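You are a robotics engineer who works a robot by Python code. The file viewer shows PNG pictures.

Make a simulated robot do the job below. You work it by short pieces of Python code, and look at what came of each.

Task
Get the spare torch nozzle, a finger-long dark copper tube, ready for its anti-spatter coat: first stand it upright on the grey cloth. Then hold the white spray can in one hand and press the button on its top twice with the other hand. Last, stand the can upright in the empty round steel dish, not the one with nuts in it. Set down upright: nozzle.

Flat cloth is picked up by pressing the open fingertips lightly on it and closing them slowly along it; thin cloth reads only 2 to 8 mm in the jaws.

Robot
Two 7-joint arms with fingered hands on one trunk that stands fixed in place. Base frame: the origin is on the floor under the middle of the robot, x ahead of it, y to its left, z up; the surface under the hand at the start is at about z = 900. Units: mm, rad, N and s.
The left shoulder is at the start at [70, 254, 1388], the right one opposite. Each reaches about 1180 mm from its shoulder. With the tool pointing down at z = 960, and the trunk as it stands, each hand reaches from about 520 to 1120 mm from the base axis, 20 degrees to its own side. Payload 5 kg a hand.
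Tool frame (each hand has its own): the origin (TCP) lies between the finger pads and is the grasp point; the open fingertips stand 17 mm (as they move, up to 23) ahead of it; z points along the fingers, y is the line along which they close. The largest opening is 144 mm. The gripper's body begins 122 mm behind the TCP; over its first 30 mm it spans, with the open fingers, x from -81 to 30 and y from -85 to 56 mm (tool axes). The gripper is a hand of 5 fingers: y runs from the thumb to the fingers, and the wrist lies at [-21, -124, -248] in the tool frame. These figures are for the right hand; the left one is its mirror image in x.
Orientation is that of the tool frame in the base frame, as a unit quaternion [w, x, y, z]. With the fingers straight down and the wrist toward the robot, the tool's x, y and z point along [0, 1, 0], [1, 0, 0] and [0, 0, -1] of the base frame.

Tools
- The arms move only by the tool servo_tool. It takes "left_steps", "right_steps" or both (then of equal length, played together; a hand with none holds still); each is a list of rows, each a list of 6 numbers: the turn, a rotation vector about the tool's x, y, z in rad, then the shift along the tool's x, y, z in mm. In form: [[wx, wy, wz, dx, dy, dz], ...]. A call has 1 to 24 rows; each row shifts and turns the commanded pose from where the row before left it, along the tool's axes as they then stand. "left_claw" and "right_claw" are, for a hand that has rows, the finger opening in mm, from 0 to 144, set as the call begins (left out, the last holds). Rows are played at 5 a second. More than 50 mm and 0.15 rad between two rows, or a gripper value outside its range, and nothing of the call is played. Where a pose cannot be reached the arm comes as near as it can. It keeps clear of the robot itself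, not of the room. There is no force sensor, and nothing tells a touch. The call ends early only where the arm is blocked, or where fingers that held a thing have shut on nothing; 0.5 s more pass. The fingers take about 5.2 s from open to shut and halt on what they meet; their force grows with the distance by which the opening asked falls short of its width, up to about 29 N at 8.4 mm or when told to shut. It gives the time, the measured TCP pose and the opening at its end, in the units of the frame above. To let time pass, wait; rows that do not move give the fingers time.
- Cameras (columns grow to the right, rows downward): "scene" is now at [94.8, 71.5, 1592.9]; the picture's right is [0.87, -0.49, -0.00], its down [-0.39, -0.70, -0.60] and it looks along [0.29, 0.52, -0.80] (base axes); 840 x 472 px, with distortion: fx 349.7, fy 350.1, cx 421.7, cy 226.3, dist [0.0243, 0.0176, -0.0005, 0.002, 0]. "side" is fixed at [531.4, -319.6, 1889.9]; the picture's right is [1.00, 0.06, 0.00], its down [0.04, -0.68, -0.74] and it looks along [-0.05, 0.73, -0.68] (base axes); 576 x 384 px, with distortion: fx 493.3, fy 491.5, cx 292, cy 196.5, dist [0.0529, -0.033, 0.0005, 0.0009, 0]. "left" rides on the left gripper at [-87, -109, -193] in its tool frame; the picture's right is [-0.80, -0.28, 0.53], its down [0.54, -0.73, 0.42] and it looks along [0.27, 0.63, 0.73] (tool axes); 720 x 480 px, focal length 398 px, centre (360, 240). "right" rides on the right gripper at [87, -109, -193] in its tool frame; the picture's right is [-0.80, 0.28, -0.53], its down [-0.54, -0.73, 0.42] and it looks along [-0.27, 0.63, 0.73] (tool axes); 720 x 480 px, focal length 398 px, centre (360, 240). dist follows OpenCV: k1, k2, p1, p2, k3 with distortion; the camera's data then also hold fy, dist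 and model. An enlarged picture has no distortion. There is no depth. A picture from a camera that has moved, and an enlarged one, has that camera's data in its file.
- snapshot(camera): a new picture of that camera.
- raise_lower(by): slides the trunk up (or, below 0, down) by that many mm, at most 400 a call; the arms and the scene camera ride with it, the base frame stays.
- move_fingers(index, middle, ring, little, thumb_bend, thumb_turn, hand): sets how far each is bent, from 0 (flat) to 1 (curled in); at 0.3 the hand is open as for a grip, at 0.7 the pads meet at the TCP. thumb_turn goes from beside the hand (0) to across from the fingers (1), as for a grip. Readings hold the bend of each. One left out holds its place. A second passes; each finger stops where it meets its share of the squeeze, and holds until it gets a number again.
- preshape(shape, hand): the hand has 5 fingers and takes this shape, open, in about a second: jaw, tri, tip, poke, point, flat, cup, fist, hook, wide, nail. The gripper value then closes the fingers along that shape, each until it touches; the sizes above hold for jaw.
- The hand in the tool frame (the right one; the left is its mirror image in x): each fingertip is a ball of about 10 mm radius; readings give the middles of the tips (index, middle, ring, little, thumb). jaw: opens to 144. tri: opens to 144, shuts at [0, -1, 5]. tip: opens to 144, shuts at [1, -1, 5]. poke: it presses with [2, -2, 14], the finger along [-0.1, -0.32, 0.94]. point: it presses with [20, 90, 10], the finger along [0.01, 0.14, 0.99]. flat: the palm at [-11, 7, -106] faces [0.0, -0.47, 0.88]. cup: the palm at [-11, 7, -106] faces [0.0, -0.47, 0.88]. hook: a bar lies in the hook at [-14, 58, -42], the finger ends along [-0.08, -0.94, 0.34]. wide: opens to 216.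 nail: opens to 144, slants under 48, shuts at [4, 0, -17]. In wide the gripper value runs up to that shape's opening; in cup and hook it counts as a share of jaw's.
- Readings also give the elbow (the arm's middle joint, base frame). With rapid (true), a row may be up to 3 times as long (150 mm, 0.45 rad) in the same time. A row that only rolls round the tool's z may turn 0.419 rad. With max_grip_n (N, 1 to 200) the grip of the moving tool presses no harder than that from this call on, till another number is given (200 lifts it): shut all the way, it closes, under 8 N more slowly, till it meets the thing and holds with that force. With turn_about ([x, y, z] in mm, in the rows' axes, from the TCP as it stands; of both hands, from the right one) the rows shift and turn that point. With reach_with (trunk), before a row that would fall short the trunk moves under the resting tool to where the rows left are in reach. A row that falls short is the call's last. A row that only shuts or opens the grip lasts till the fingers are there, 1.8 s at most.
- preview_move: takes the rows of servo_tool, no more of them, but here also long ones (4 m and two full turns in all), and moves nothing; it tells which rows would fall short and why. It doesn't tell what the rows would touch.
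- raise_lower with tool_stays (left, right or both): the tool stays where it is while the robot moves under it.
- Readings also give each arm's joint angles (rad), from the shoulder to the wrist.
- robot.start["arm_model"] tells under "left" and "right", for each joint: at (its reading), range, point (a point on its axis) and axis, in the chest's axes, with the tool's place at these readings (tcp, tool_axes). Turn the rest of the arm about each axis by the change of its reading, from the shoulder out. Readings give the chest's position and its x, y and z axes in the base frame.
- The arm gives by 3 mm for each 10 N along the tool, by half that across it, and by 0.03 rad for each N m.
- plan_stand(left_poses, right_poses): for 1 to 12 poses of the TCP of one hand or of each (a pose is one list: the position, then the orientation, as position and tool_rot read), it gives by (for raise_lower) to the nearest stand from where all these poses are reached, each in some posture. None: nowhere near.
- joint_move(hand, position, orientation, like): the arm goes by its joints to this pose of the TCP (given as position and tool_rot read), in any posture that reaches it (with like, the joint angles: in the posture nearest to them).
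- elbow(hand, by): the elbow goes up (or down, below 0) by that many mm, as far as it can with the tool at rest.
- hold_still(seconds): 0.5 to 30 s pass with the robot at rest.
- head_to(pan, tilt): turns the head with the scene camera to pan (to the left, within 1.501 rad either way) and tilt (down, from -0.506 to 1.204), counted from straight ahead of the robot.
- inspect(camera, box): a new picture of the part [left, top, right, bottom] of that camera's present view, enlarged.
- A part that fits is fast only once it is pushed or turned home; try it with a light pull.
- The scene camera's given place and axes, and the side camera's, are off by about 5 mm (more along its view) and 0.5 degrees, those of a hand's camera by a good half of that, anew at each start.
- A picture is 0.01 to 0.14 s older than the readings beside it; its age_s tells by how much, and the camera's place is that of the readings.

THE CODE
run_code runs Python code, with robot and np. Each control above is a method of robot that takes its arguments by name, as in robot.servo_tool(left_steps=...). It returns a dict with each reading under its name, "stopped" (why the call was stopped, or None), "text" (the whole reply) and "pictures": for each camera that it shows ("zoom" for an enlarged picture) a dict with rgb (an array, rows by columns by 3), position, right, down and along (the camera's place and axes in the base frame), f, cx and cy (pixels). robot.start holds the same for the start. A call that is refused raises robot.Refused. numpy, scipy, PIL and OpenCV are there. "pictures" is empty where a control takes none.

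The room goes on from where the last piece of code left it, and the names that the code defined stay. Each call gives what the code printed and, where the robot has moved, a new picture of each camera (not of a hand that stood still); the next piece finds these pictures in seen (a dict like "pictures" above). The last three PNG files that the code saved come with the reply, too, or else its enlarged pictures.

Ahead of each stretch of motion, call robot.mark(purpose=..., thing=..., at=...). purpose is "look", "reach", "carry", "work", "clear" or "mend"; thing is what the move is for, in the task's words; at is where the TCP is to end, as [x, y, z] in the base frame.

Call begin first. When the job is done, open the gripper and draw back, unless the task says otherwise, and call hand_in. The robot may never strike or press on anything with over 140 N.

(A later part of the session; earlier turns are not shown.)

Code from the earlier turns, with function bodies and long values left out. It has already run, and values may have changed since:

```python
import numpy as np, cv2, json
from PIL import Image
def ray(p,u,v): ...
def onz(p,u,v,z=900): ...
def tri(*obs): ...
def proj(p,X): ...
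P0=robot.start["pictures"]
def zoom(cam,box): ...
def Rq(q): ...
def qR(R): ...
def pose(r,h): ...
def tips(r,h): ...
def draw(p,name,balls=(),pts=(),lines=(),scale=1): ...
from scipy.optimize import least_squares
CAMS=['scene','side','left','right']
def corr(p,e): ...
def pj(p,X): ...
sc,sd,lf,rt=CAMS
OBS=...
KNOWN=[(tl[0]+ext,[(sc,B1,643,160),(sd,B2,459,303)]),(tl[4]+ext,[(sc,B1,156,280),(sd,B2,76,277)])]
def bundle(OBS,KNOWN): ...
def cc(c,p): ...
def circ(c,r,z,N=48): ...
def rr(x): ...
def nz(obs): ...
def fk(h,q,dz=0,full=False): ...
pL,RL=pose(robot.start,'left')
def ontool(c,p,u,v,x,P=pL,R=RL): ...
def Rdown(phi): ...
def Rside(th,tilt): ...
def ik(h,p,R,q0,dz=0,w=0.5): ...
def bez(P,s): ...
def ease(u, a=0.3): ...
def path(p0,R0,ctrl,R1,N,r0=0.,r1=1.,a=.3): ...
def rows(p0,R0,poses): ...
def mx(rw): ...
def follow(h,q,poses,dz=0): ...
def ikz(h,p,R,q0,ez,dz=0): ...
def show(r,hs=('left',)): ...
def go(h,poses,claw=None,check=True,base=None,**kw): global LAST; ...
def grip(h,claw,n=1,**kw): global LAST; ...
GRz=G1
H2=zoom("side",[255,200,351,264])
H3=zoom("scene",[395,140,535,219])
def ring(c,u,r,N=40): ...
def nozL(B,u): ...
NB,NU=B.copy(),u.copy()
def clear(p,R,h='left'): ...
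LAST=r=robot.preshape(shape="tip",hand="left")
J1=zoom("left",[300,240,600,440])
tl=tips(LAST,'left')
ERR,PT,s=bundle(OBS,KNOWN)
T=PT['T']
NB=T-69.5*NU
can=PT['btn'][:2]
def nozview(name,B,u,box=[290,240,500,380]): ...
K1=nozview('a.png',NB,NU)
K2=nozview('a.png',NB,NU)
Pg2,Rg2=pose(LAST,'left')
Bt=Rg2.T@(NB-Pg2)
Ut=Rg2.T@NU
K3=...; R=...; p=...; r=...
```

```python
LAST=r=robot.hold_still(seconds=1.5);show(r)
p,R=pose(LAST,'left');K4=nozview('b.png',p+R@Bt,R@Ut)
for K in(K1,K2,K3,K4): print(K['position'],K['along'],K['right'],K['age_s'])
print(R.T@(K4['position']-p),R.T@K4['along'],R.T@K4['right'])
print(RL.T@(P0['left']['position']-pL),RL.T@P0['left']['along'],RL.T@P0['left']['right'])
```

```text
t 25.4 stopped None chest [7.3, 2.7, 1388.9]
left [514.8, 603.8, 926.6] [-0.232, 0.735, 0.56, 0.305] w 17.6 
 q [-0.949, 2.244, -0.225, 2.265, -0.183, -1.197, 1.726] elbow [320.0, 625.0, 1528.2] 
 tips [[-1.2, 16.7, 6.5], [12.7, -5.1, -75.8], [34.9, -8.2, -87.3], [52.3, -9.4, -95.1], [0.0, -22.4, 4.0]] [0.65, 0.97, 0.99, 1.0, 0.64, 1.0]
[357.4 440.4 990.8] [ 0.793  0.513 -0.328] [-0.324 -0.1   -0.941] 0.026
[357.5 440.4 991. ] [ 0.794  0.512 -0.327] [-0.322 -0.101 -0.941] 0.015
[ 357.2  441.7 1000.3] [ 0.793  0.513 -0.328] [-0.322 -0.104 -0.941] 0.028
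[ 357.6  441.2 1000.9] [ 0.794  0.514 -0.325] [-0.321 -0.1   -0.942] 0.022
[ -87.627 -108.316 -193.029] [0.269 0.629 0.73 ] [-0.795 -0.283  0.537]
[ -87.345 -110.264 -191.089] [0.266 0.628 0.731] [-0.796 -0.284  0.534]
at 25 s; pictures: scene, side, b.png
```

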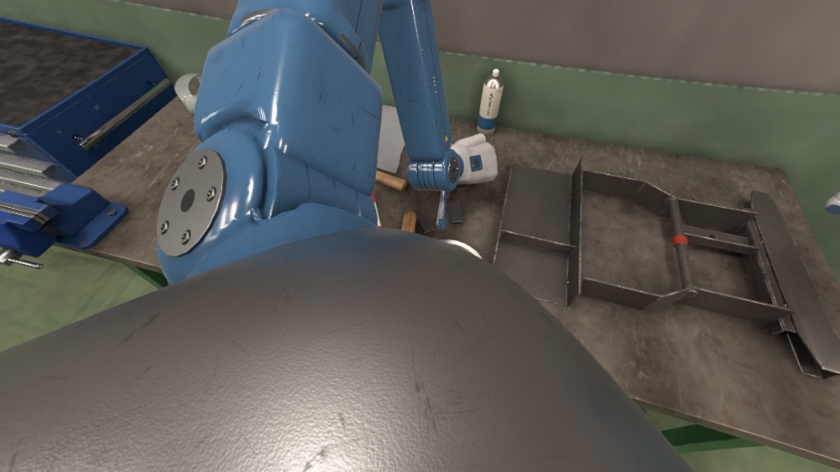

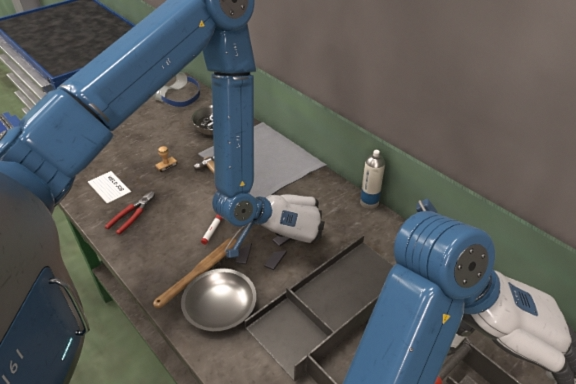

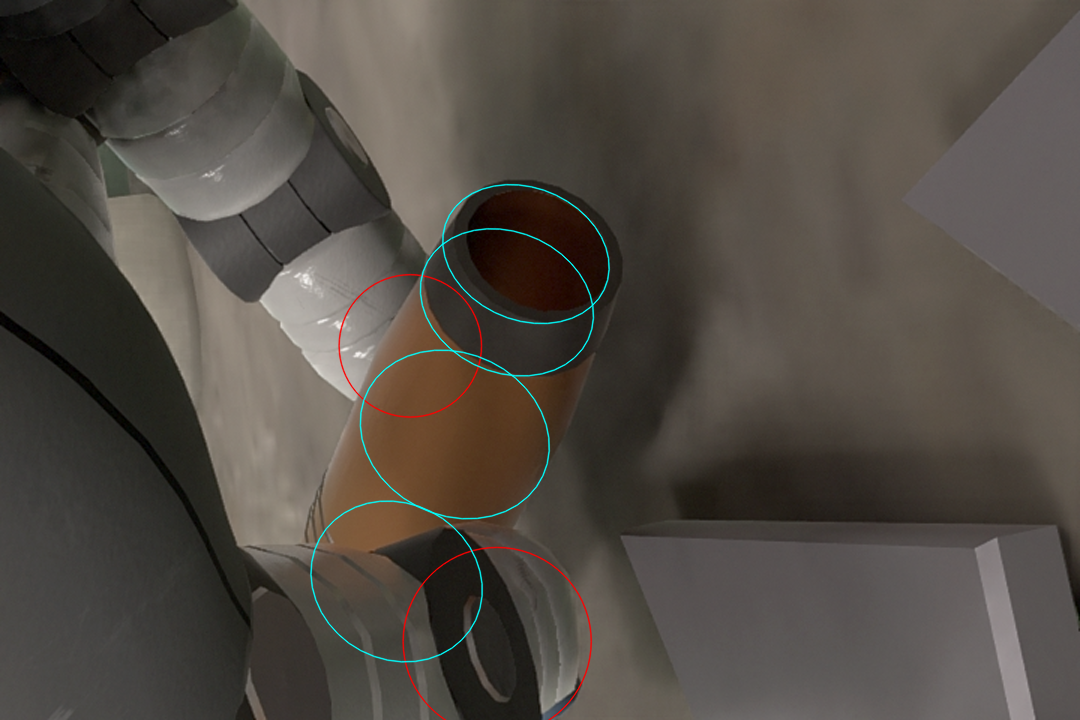

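```python
p,R=pose(LAST,'left');PL=np.array([385,868.])
for th in(-80,-65,-50,-35):
    Re=Rside(th,42);end=np.r_[PL,907+20]-Re@Bt
    ps=path(p,R,[p+[0,0,70],(p+end)/2+[20,0,45],end+[0,0,40],end],Re,24,r0=.08,r1=.92,a=.25)
    print(th,end,mx(rows(p,R,ps)),np.min([clear(a,b) for a,b in ps[3:]],0),robot.preview_move(left_steps=rows(p,R,ps))['text'].split('\n')[0])
    q=np.array(LAST['left_joint angles'])
    for i,(a,b) in enumerate(ps):
        q,e=ik('left',a,b,q)
        if i%4==3: print('   ',a.round(),q,fk('left',q,0,True)[2][3].round())
```

```text
-80 [384.162 873.458 957.546] (24, np.float64(0.101), np.float64(17.1)) [ 25  36 137] every row is in reach
    [510. 616. 956.] [-0.785  2.252 -0.352  2.276 -0.205 -1.063  1.787] [ 295.  625. 1567.]
    [487. 673. 979.] [-0.319  2.16  -0.737  2.147 -0.499 -0.528  2.156] [ 171.  656. 1608.]
    [459. 735. 986.] [ 0.658  1.946 -1.376  1.863 -0.613  0.166  2.236] [  -9.  702. 1503.]
    [428. 796. 986.] [ 1.001  1.866 -1.681  1.477 -0.193  0.68   2.042] [ -18.  712. 1441.]
    [396. 853. 977.] [ 1.018  1.68  -1.904  0.999  0.177  1.166  2.031] [  49.  722. 1388.]
    [384. 873. 958.] [ 0.945  1.57  -2.008  0.8    0.368  1.324  1.994] [  88.  722. 1357.]
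-65 [382.778 873.055 957.546] (24, np.float64(0.105), np.float64(17.1)) [ 53  36 139] every row is in reach
    [510. 616. 956.] [-0.788  2.247 -0.348  2.277 -0.203 -1.075  1.789] [ 295.  626. 1565.]
    [487. 673. 979.] [-0.342  2.159 -0.734  2.169 -0.474 -0.618  2.184] [ 176.  656. 1606.]
    [458. 735. 986.] [ 0.633  1.968 -1.4    1.928 -0.856 -0.007  2.568] [ -13.  699. 1512.]
    [427. 795. 986.] [ 1.337  1.963 -1.906  1.605 -0.41   0.489  2.292] [ -76.  699. 1411.]
    [395. 853. 977.] [ 1.554  1.885 -2.189  1.234 -0.067  0.861  2.26 ] [ -47.  708. 1370.]
    [383. 873. 958.] [ 1.649  1.828 -2.373  1.09   0.069  0.966  2.209] [ -22.  713. 1356.]
-50 [381.545 872.308 957.546] (24, np.float64(0.111), np.float64(17.1)) [ 80  36 141] every row is in reach
    [510. 616. 956.] [-0.792  2.241 -0.343  2.278 -0.201 -1.089  1.79 ] [ 294.  628. 1563.]
    [486. 673. 979.] [-0.369  2.155 -0.723  2.192 -0.442 -0.712  2.203] [ 181.  657. 1601.]
    [458. 734. 986.] [ 0.211  2.027 -1.183  1.993 -0.947 -0.316  2.864] [  47.  688. 1564.]
    [426. 795. 986.] [ 1.53   2.061 -2.018  1.733 -0.801  0.306  2.711] [-122.  681. 1381.]
    [394. 852. 977.] [ 1.837  2.107 -2.205  1.446 -0.527  0.605  2.675] [-131.  670. 1312.]
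    [382. 872. 958.] [ 1.933  2.105 -2.288  1.334 -0.472  0.681  2.644] [-123.  670. 1290.]
-35 [380.548 871.267 957.546] (24, np.float64(0.118), np.float64(17.1)) [ 91  36 143] every row is in reach
    [510. 616. 956.] [-0.797  2.236 -0.337  2.28  -0.198 -1.104  1.791] [ 294.  629. 1560.]
    [486. 673. 979.] [-0.398  2.146 -0.706  2.214 -0.404 -0.811  2.213] [ 187.  659. 1595.]
    [457. 734. 986.] [ 0.006  2.063 -1.09   2.058 -0.767 -0.546  2.84 ] [  86.  681. 1582.]
    [425. 794. 986.] [ 1.255  2.049 -1.928  1.855 -0.902 -0.036  3.002] [-110.  684. 1435.]
    [393. 851. 977.] [ 1.762  2.184 -2.18   1.638 -0.71   0.286  2.981] [-167.  653. 1322.]
    [381. 871. 958.] [ 1.874  2.207 -2.244  1.547 -0.669  0.36   2.949] [-167.  647. 1291.]
at 25 s; pictures: scene, side
```

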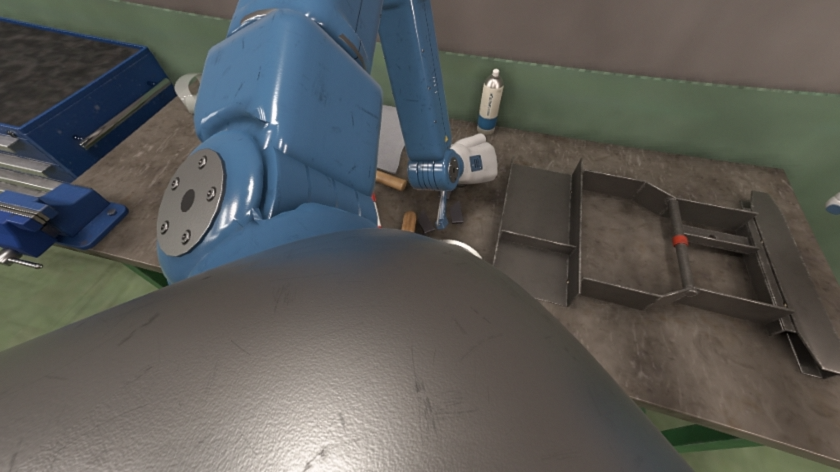

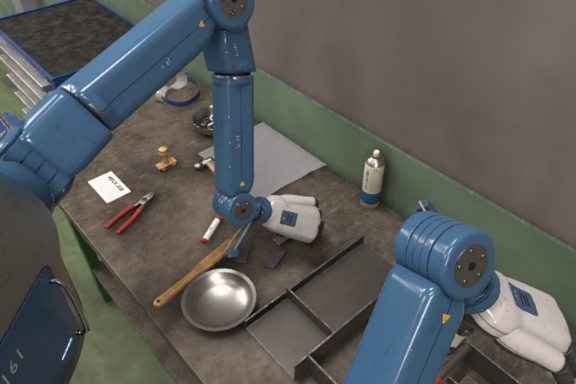

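```python
Re=Rside(-62,42);end=np.r_[PL,907+20]-Re@Bt
ps=path(p,R,[p+[0,0,70],(p+end)/2+[20,0,45],end+[0,0,40],end],Re,24,r0=.08,r1=.92,a=.25)
robot.mark(purpose="carry",thing="spare torch nozzle",at=[float(v) for v in end-[0,0,20]])
r=go('left',ps)
p,R=pose(LAST,'left');Bw,Uw=p+R@Bt,R@Ut;print(Bw,Uw)
K5=nozview('a.png',Bw,Uw)
def around(cam,X,w):
    P=robot.snapshot(camera=cam)['pictures'][cam];u,v=proj(P,X)[0];H,W=P['rgb'].shape[:2];h=w*H/W
    u=np.clip(u,w/2,W-w/2);v=np.clip(v,h/2,H-h/2)
    return zoom(cam,[u-w/2,v-h/2,u+w/2,v+h/2])
M1=around('side',Bw+[0,0,30],96);M2=around('scene',Bw+[0,0,30],140)
up=np.array([0,0,1.])
draw(cc(sd,M1),'b.png',lines=nozL(Bw,up),scale=1.5);draw(cc(sc,M2),'c.png',lines=nozL(Bw,up),scale=1.25)
```

```text
rows (24, np.float64(0.106), np.float64(17.1))
t 31.8 stopped None chest [5.1, 5.4, 1389.3]
left [384.7, 875.3, 958.3] [0.348, 0.47, 0.784, -0.211] w 18.4 
 q [1.838, 1.941, -2.358, 1.159, -0.197, 0.901, 2.377] elbow [-63.5, 701.9, 1328.5] 
 tips [[-1.2, 16.7, 6.5], [12.0, -4.4, -77.0], [34.9, -8.2, -87.3], [52.3, -9.4, -95.1], [0.0, -22.4, 4.0]] [0.65, 0.98, 0.99, 1.0, 0.63, 1.0]
[387.085 870.316 927.754] [-0.024  0.05   0.998]
at 32 s; pictures: scene, left, side, a.png, b.png, c.png
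```

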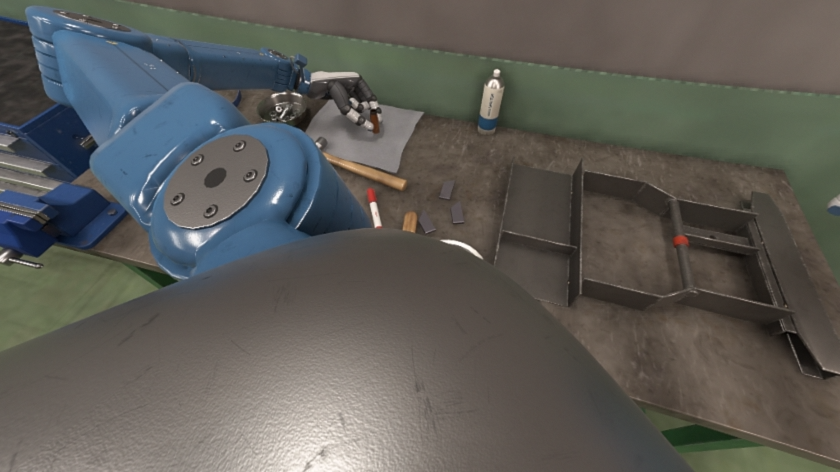

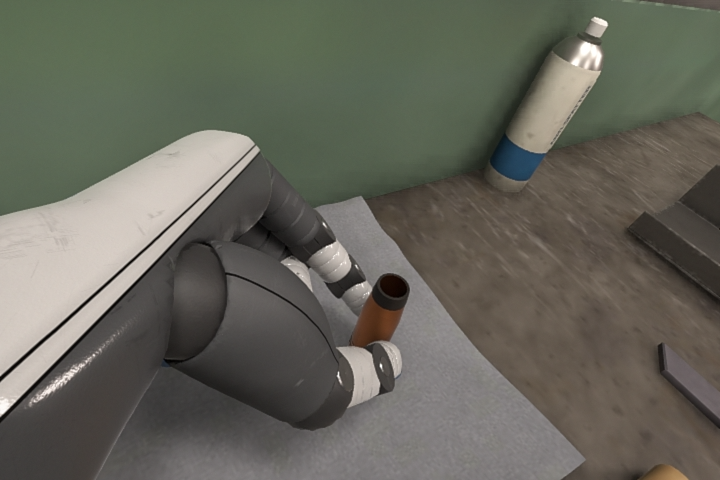

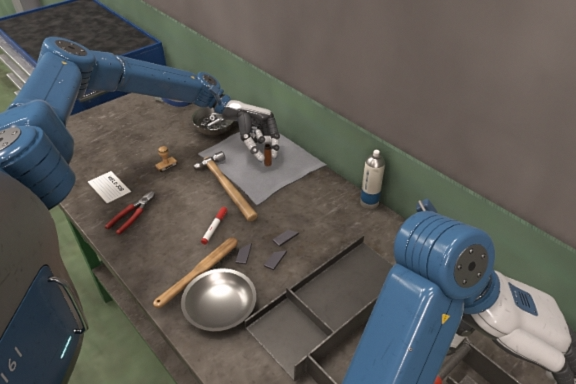

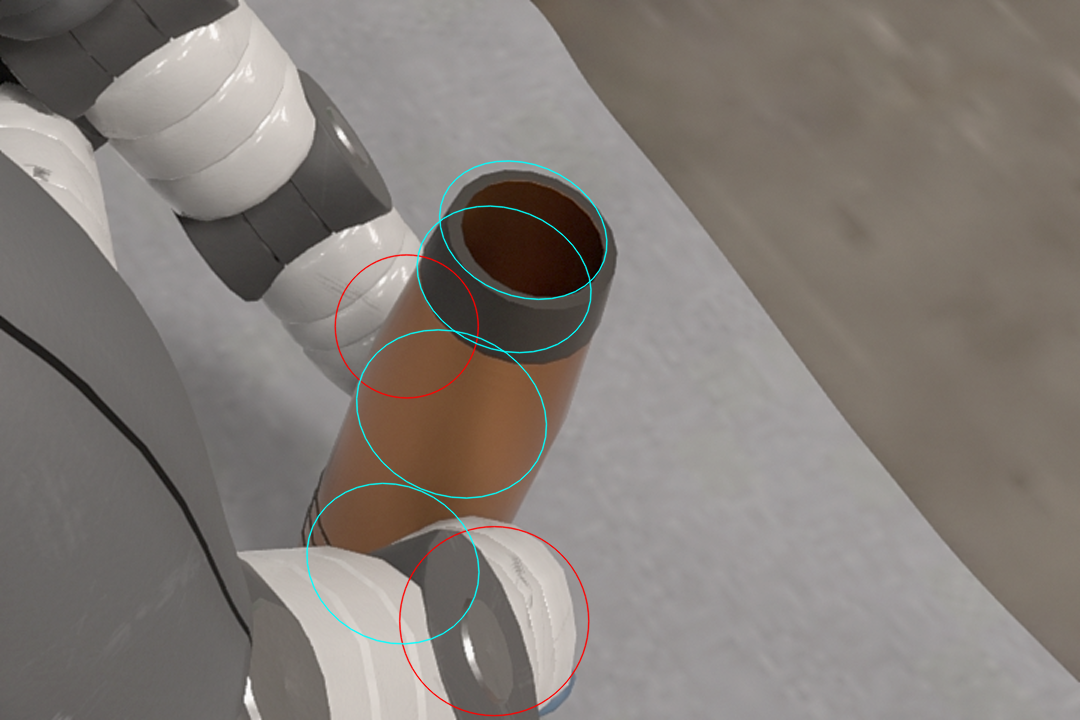

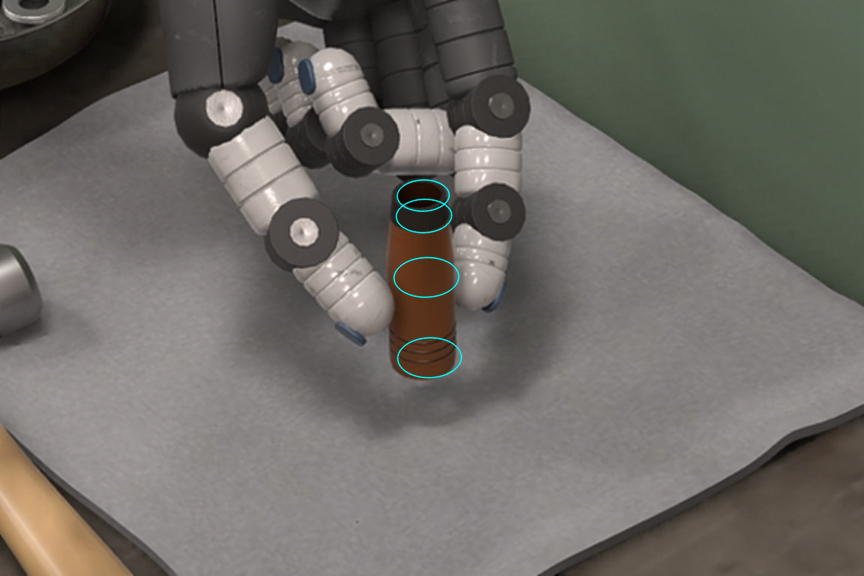

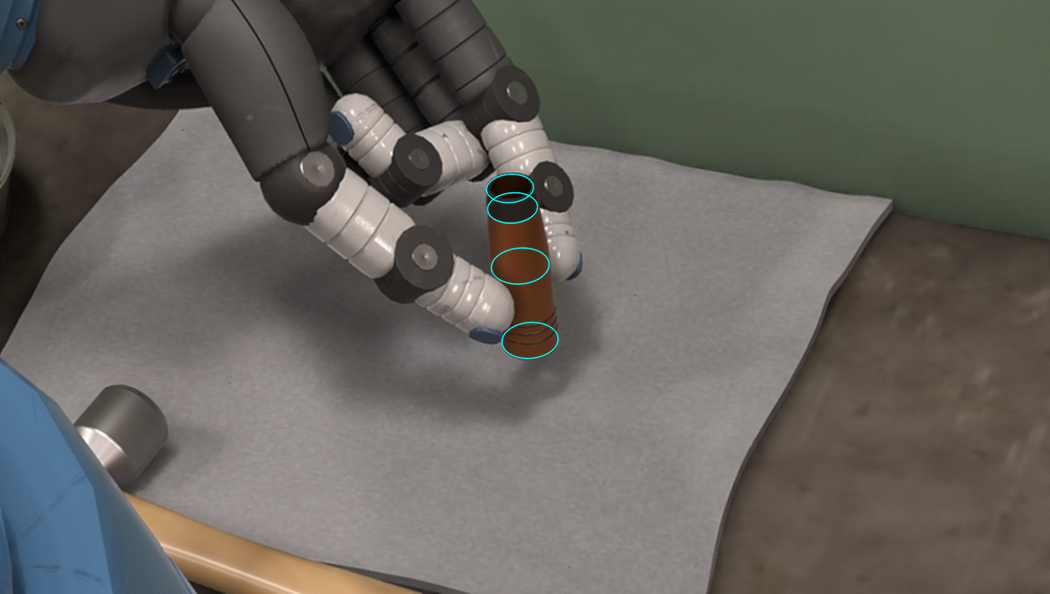

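```python
from scipy.ndimage import gaussian_filter as gf
N1=zoom("left",[250,260,580,480])
def warp(p,c,half,z,res=.5):
    g=np.arange(-half,half,res);X,Y=np.meshgrid(c[0]+g,c[1]+g)
    uv=proj(p,np.stack([X.ravel(),Y.ravel(),np.full(X.size,z)],1)).astype(np.float32)-.5
    im=cv2.remap(p['rgb'].astype(np.float32).mean(2),uv[:,0].reshape(X.shape),uv[:,1].reshape(X.shape),cv2.INTER_LINEAR)
    return (gf(im,1.5)-gf(im,8)).astype(np.float32)
n1,m2,m1=cc(lf,N1),cc(sc,M2),cc(sd,M1)
for uv in [(430,250),(480,380),(330,420),(560,420),(150,430)]:
    c=onz(n1,*uv,908)
    for nm,m in(('scene',m2),('side',m1)):
        a=warp(n1,c,15,908);b=warp(m,c,27,908);sco=cv2.matchTemplate(b,a,cv2.TM_CCOEFF_NORMED);iy,ix=np.unravel_index(sco.argmax(),sco.shape)
        c2=c+[(ix-24)*.5,(iy-24)*.5,0];print(nm,c.round(),round(float(sco.max()),2),(c2-c)[:2],tri((n1,*uv),(m,*proj(m,c2)[0])))
N2=zoom("left",[420,0,720,200])
draw(cc(lf,N2),'a.png',lines=[circ(can,26,903),circ(can,26,1058),circ(can,7.5,1092)],scale=1.5)
```

```text
scene [398. 808. 908.] 0.86 [ 3. -7.] (array([402.526, 805.662, 902.817]), [1.0, 1.0])
side [398. 808. 908.] 0.82 [ 3. -7.] (array([400.776, 805.983, 903.543]), [0.2, 0.2])
scene [362. 791. 908.] 0.94 [ 2. -8.] (array([364.945, 788.693, 902.47 ]), [0.7, 0.7])
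side [362. 791. 908.] 0.25 [-11.5   9. ] (array([354.465, 793.882, 915.634]), [3.5, 3.5])
scene [339. 835. 908.] 0.28 [ 2.  -6.5] (array([341.707, 833.45 , 903.083]), [0.9, 0.9])
side [339. 835. 908.] 0.29 [ 2. -7.] (array([340.288, 833.514, 903.367]), [0.3, 0.3])
scene [357. 767. 908.] 0.37 [-12.    7.5] (array([348.496, 770.933, 913.675]), [5.4, 5.4])
side [357. 767. 908.] 0.02 [-6.   1.5] (array([353.439, 767.495, 910.114]), [2.5, 2.5])
scene [324. 882. 908.] 0.22 [-0.5 -3. ] (array([324.465, 881.931, 905.664]), [0.2, 0.2])
side [324. 882. 908.] 0.25 [-1.  -3.5] (array([323.477, 881.594, 906.147]), [1.1, 1.1])
at 32 s; pictures: a.png
```

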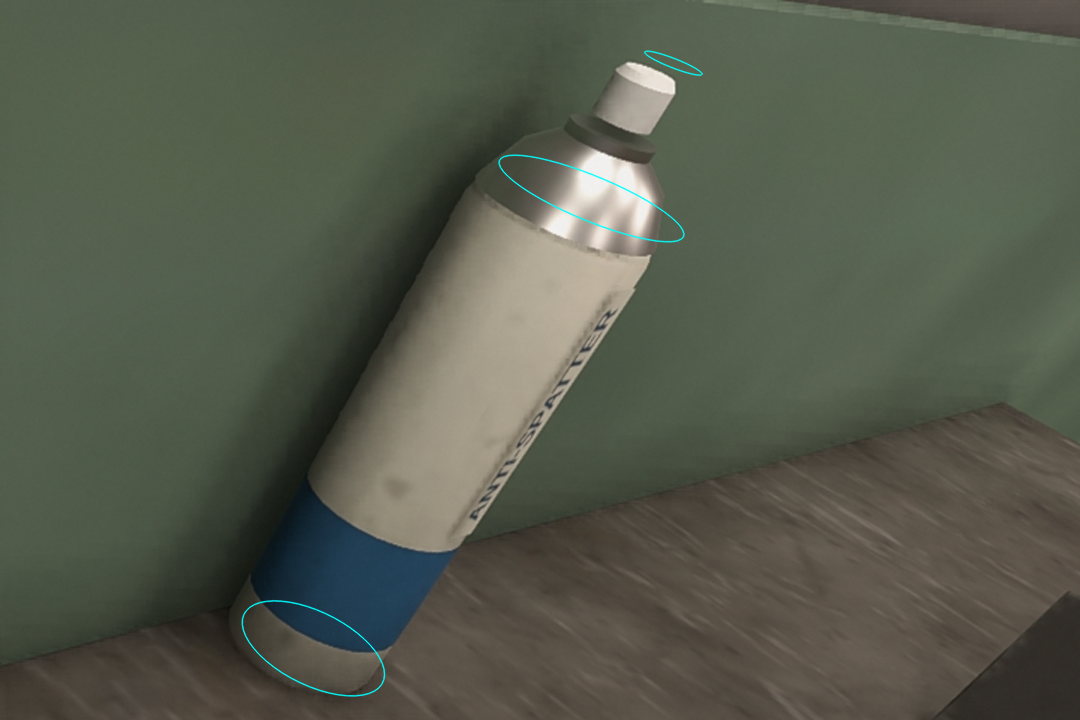

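```python
N3=zoom("left",[340,170,700,410]);N4=zoom("left",[510,330,720,470])
Image.fromarray(M2['rgb']).save('m2.png');Image.fromarray(N3['rgb']).save('n3.png');Image.fromarray(N4['rgb']).save('n4.png')
for P_ in(N3,N4): print(proj(cc(lf,P_),[PT[k] for k in('cl2','cl3','a1','a2','fr1')]))
```

```text
[[ 53.687  47.389]
 [528.83  573.906]
 [658.761 342.512]
 [666.365 396.757]
 [618.304  78.631]]
[[-490.835 -467.368]
 [ 323.729  435.27 ]
 [ 546.478   38.579]
 [ 559.513  131.573]
 [ 477.121 -413.809]]
at 32 s; pictures: m2.png, n3.png, n4.png
```

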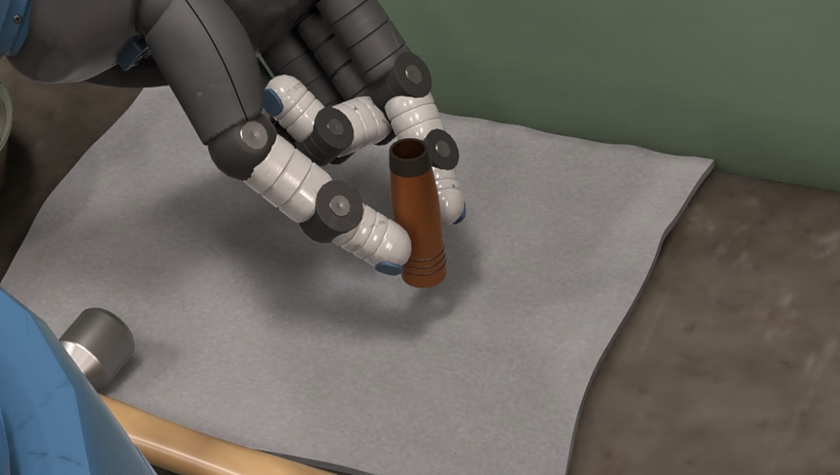

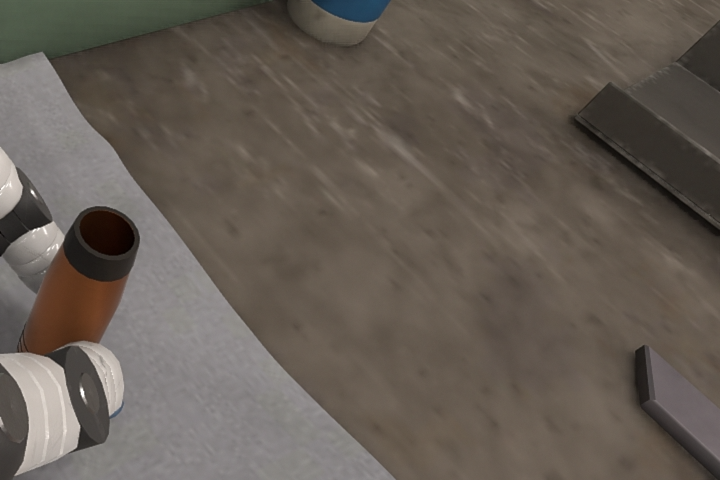

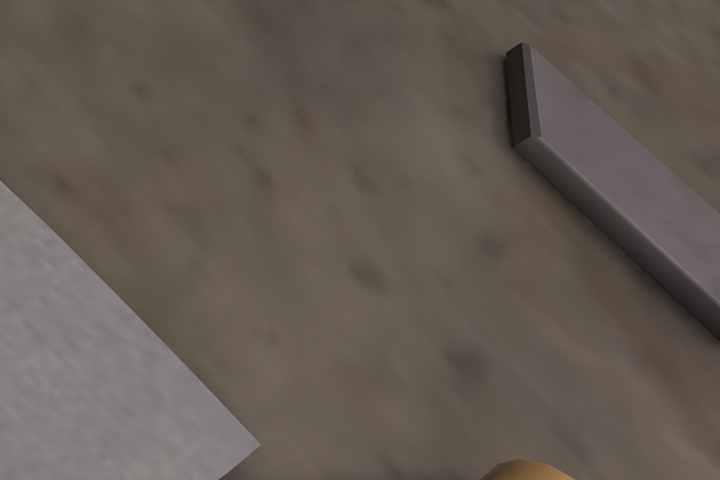

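```python
OBS['btn'].append((lf,N2,647/1.5,71/1.5));OBS['tc'].append((lf,N2,1004/1.5,403/1.5))
OBS['cl2']+=[(lf,N3,43,53),(sc,M2,714,159)];OBS['cl3'].append((lf,N4,261,444))
OBS['a1'].append((lf,N4,528,44));OBS['a2'].append((lf,N4,539,137));OBS['fr1'].append((lf,N3,610,83))
OBS['nh']=[(lf,N3,108,233.5),(sc,M2,408,149.5),(sd,M1,420/1.5,195/1.5)]
def bundle2(OBS,KNOWN,sp=.8,sr=.002):
    names=list(OBS);keys=[]
    kf=lambda c,p:(c,)+tuple(np.round(np.array(p['position'])/4).astype(int))
    for n in names:
        for c,p,u,v in OBS[n]:
            if c!=sd and kf(c,p) not in keys: keys.append(kf(c,p))
    nk=len(keys);o=24+6*nk
    X0=np.concatenate([tri(*[(p,u,v) for c,p,u,v in OBS[n]])[0] for n in names])
    def res(x):
        E={c:x[6*i:6*i+6] for i,c in enumerate(CAMS)};r=[];cache={}
        def cp(c,p):
            if id(p) not in cache:
                e=E[c]
                if c!=sd and kf(c,p) in keys: j=keys.index(kf(c,p));e=e+x[24+6*j:30+6*j]
                cache[id(p)]=corr(p,e)
            return cache[id(p)]
        for c in CAMS:
            s=np.array([3,3,6,.005,.005,.005])*(1 if c in(sc,sd) else .55);r+=list(E[c]/s)
        r+=list(x[24:o]/np.tile([sp]*3+[sr]*3,nk))
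        for i,n in enumerate(names):
            X=x[o+3*i:o+3+3*i]
            for c,p,u,v in OBS[n]: r+=list((pj(cp(c,p),X)-[u,v])/1.2)
        for X,ob in KNOWN:
            for c,p,u,v in ob:
                s=2.5*p['f']/np.linalg.norm(X-p['position']);r+=list((pj(cp(c,p),X)-[u,v])/s)
        return np.array(r)
    s=least_squares(res,np.concatenate([np.zeros(o),X0]),loss='soft_l1',f_scale=2,x_scale=np.concatenate([np.tile([1,1,1,.001,.001,.001],4+nk),np.ones(len(X0))]))
    return {c:s.x[6*i:6*i+6] for i,c in enumerate(CAMS)},{n:s.x[o+3*i:o+3+3*i] for i,n in enumerate(names)},s,{k:s.x[24+6*j:30+6*j] for j,k in enumerate(keys)}
ERR,PT,s,NUI=bundle2(OBS,KNOWN)
for c in CAMS: print(c,ERR[c][:3],np.degrees(ERR[c][3:]))
for k,e in NUI.items(): print(k[0],np.array(k[1:])*4,e[:3],np.degrees(e[3:]))
for n in ['btn','noz','a1','a2','b1','c1','a3','a3b','a4b','T','cl1','cl2','cl3','tc','nh','weld','fr4','fr5','fr6','fr7']: print(n,PT[n])
print(s.cost,np.abs(s.fun).max(),s.fun[-8:])
n1,m2,m1=cc(lf,N1),cc(sc,M2),cc(sd,M1)
for uv in [(430,250),(480,380),(330,420),(400,330),(150,430)]:
    c=onz(n1,*uv,904)
    for nm,m in(('scene',m2),('side',m1)):
        a=warp(n1,c,15,904);b=warp(m,c,21,904);sco=cv2.matchTemplate(b,a,cv2.TM_CCOEFF_NORMED);iy,ix=np.unravel_index(sco.argmax(),sco.shape)
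        c2=c+[(ix-12)*.5,(iy-12)*.5,0];print(nm,c.round(),round(float(sco.max()),2),(c2-c)[:2],tri((n1,*uv),(m,*proj(m,c2)[0])))
```

```text
scene [-1.132  0.251  0.295] [-0.469  0.026  0.139]
side [ 0.504 -0.114  1.502] [-0.071  0.075  0.04 ]
left [-0.829 -1.343 -2.498] [-0.129 -0.045  0.209]
right [ 0.02  -0.319  0.96 ] [ 0.038  0.028 -0.015]
scene [  96   72 1592] [-0.095 -0.062 -0.033] [-0.013  0.005  0.013]
left [ 340  524 1488] [-0.764  0.092 -0.41 ] [-0.101 -0.07   0.077]
left [ 248  900 1152] [ 0.365 -0.055  0.041] [0.026 0.035 0.063]
left [ 836  492 1148] [-0.192 -0.11   0.017] [ 0.009 -0.015  0.003]
left [ 360  440 1024] [ 0.343 -0.221  0.204] [-0.006  0.024 -0.046]
scene [  92   72 1592] [0.015 0.08  0.039] [-0.046 -0.001  0.009]
right [ 692  160 1416] [ 0.005 -0.075  0.056] [ 0.02   0.015 -0.008]
btn [ 691.451  736.61  1089.403]
noz [750.565 602.686 970.018]
a1 [493.797 602.549 906.681]
a2 [464.172 611.319 906.639]
b1 [465.888 535.816 905.378]
c1 [370.871 557.075 905.305]
a3 [446.318 555.579 906.446]
a3b [445.108 553.404 900.377]
a4b [425.327 572.76  900.759]
T [505.432 566.847 910.3  ]
cl1 [ 341.359 1124.629  907.199]
cl2 [567.116 900.018 906.837]
cl3 [369.232 706.026 905.265]
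tc [1262.303  205.861  899.686]
nh [385.817 869.713 995.979]
weld [735.142 417.164 902.839]
fr4 [746.975 417.953 975.145]
fr5 [843.901 319.726 972.903]
fr6 [860.536 250.973 970.488]
fr7 [970.318 137.512 969.802]
23.41271303742894 1.6370271962893728 [-0.024 -0.071 -0.11   0.249 -0.332 -1.243  0.698 -0.728]
scene [401. 804. 904.] 0.89 [ 0.  -0.5] (array([401.224, 803.998, 903.663]), [0.0, 0.0])
side [401. 804. 904.] 0.85 [-0.5 -1. ] (array([400.827, 803.874, 903.642]), [0.4, 0.4])
scene [364. 787. 904.] 0.95 [-0.5 -1.5] (array([363.873, 786.982, 903.048]), [0.3, 0.3])
side [364. 787. 904.] 0.16 [-0.5 -2.5] (array([363.591, 786.663, 902.797]), [0.7, 0.7])
scene [341. 832. 904.] 0.28 [-0.5 -0.5] (array([340.469, 831.644, 903.689]), [0.2, 0.2])
side [341. 832. 904.] 0.29 [-1.  -1.5] (array([340.109, 831.342, 903.42 ]), [0.7, 0.7])
scene [372. 813. 904.] 0.86 [ 0.  -0.5] (array([371.751, 812.802, 903.653]), [0.0, 0.0])
side [372. 813. 904.] 0.85 [-0.5 -1.5] (array([371.405, 812.549, 903.34 ]), [0.5, 0.5])
scene [325. 880. 904.] 0.22 [ 5.5 -5. ] (array([329.594, 879.225, 899.396]), [2.7, 2.7])
side [325. 880. 904.] 0.23 [ 5. -6.] (array([328.217, 879.679, 898.453]), [1.2, 1.2])
at 32 s; pictures: none, as the robot has not moved
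```

```python
can=PT['btn'][:2]
p,R=pose(LAST,'left')
r=go('left',path(p,R,[p+[0,0,-23.5]],R,7,a=.45))
K6=zoom("left",[290,240,500,380])
M3=zoom('side',[220,125,316,189]);M4=zoom('scene',[305,85,445,164])
Bw=np.array([385.4,869.7,903.6])
draw(cc(lf,K6),'a.png',lines=nozL(Bw,up),scale=1.5);draw(cc(sd,M3),'b.png',lines=nozL(Bw,up),scale=1.5);draw(cc(sc,M4),'c.png',lines=nozL(Bw,up),scale=1.25)
```

```text
rows (7, np.float64(0.0), np.float64(5.0))
t 33.4 stopped None chest [5.1, 5.2, 1389.3]
left [386.2, 873.3, 934.0] [0.348, 0.47, 0.784, -0.211] w 18.7 
 q [1.906, 1.922, -2.463, 1.122, -0.15, 0.902, 2.327] elbow [-52.5, 701.3, 1318.9] 
 tips [[-1.2, 16.7, 6.5], [12.0, -4.4, -77.0], [34.9, -8.2, -87.3], [52.3, -9.4, -95.1], [-1.0, -23.3, 4.1]] [0.65, 0.98, 0.99, 1.0, 0.63, 1.0]
at 33 s; pictures: scene, left, side, a.png, b.png, c.png
```

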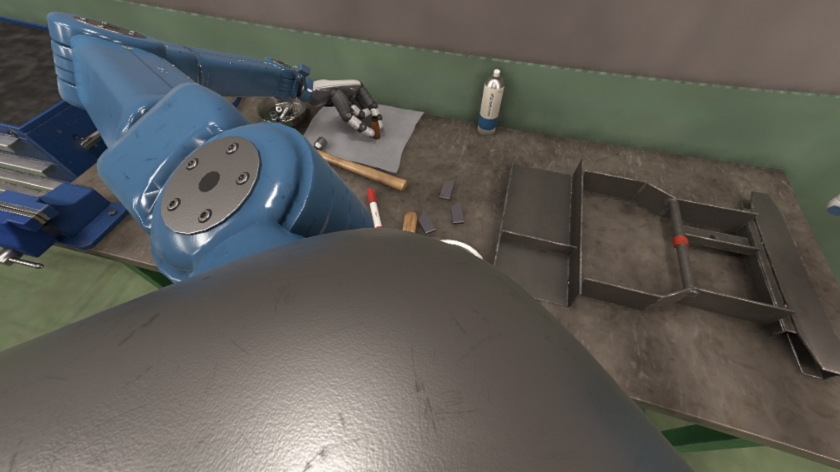

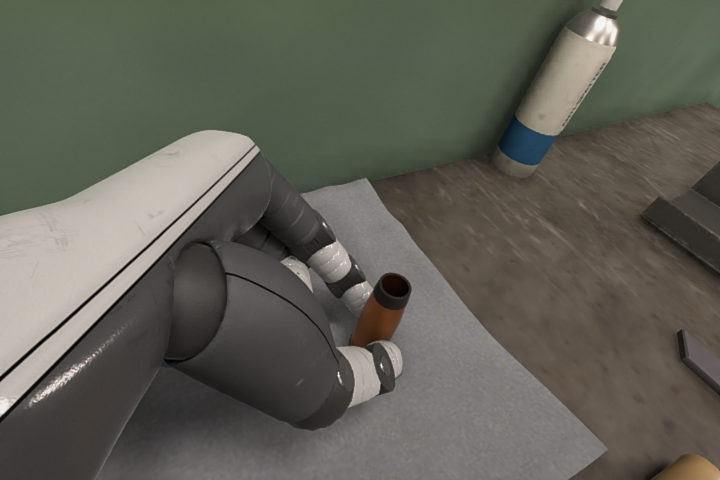

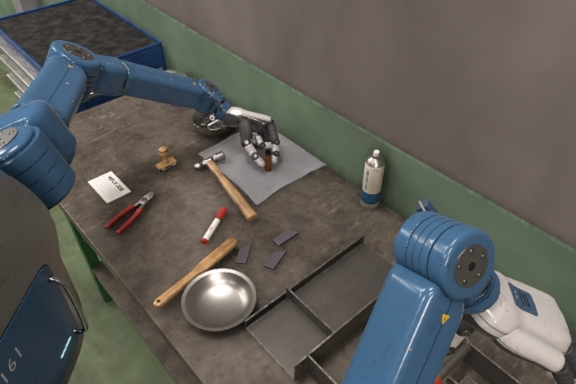

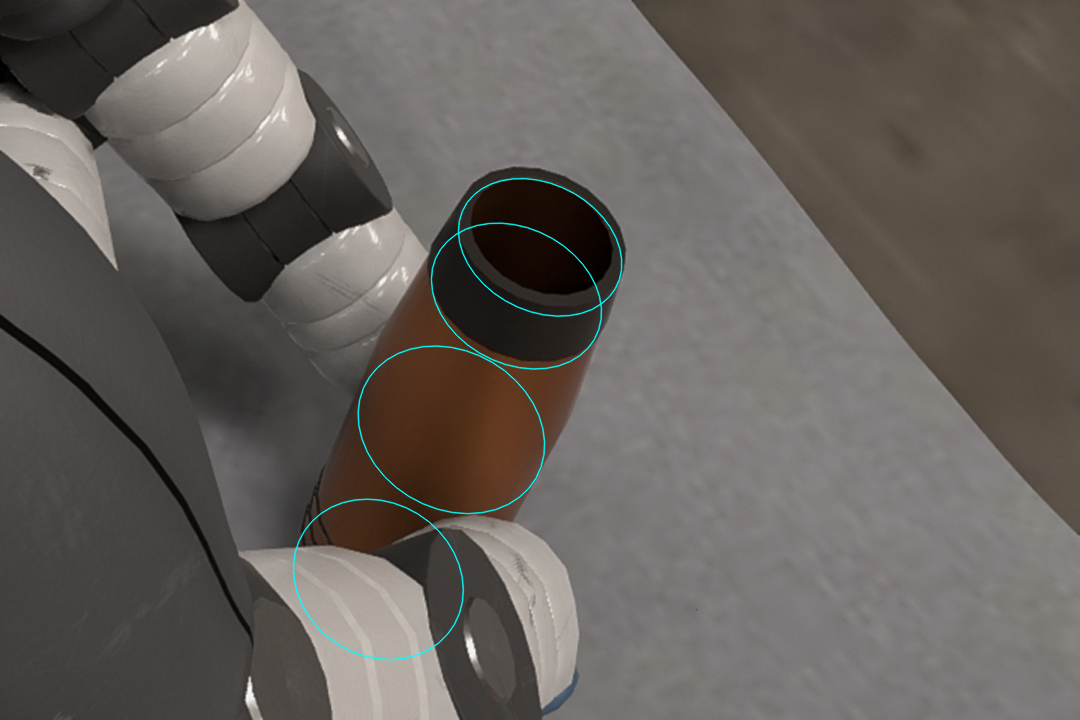

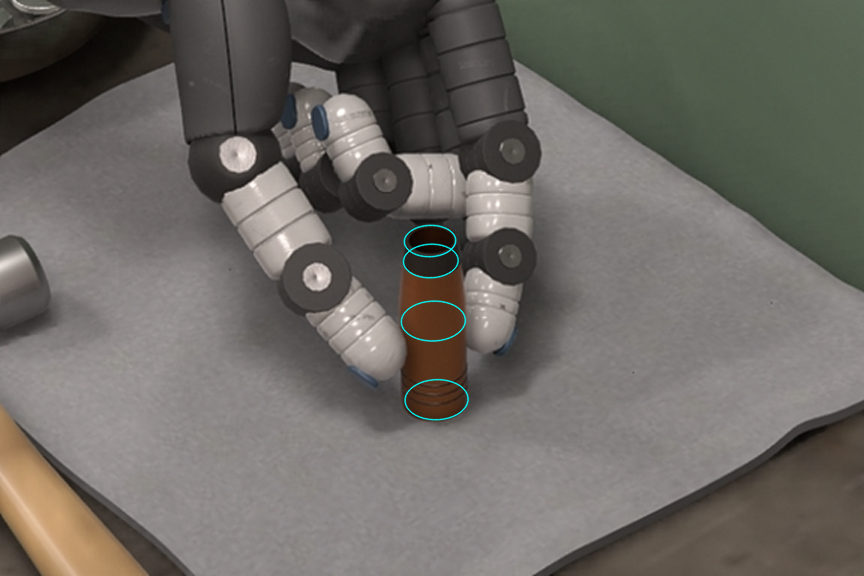

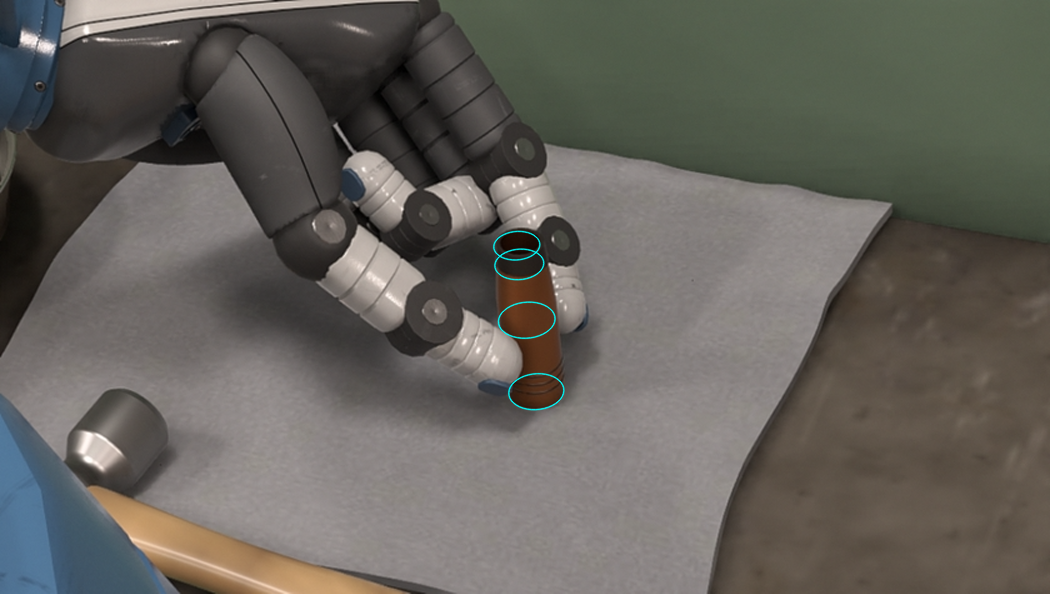

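```python
p,R=pose(LAST,'left')
robot.mark(purpose="clear",thing="spare torch nozzle",at=[float(v) for v in p+[-15,25,130]])
r=grip('left',60,n=1,max_grip_n=200)
M3=zoom('side',[220,125,316,189]);M4=zoom('scene',[305,85,445,164])
draw(cc(sd,M3),'b.png',lines=nozL(Bw,up),scale=1.5);draw(cc(sc,M4),'c.png',lines=nozL(Bw,up),scale=1.25)
```

```text
t 35.3 stopped None chest [5.2, 5.4, 1389.3]
left [386.4, 873.3, 933.6] [0.348, 0.47, 0.784, -0.211] w 59.1 
 q [1.904, 1.923, -2.463, 1.122, -0.15, 0.901, 2.327] elbow [-52.5, 701.3, 1318.9] 
 tips [[-0.5, 40.9, 6.6], [13.4, -4.9, -67.0], [34.8, -10.7, -78.8], [51.3, -11.2, -87.7], [-0.6, -41.3, 4.6]] [0.53, 0.93, 0.95, 0.96, 0.53, 1.0]
at 35 s; pictures: scene, left, side, b.png, c.png
```

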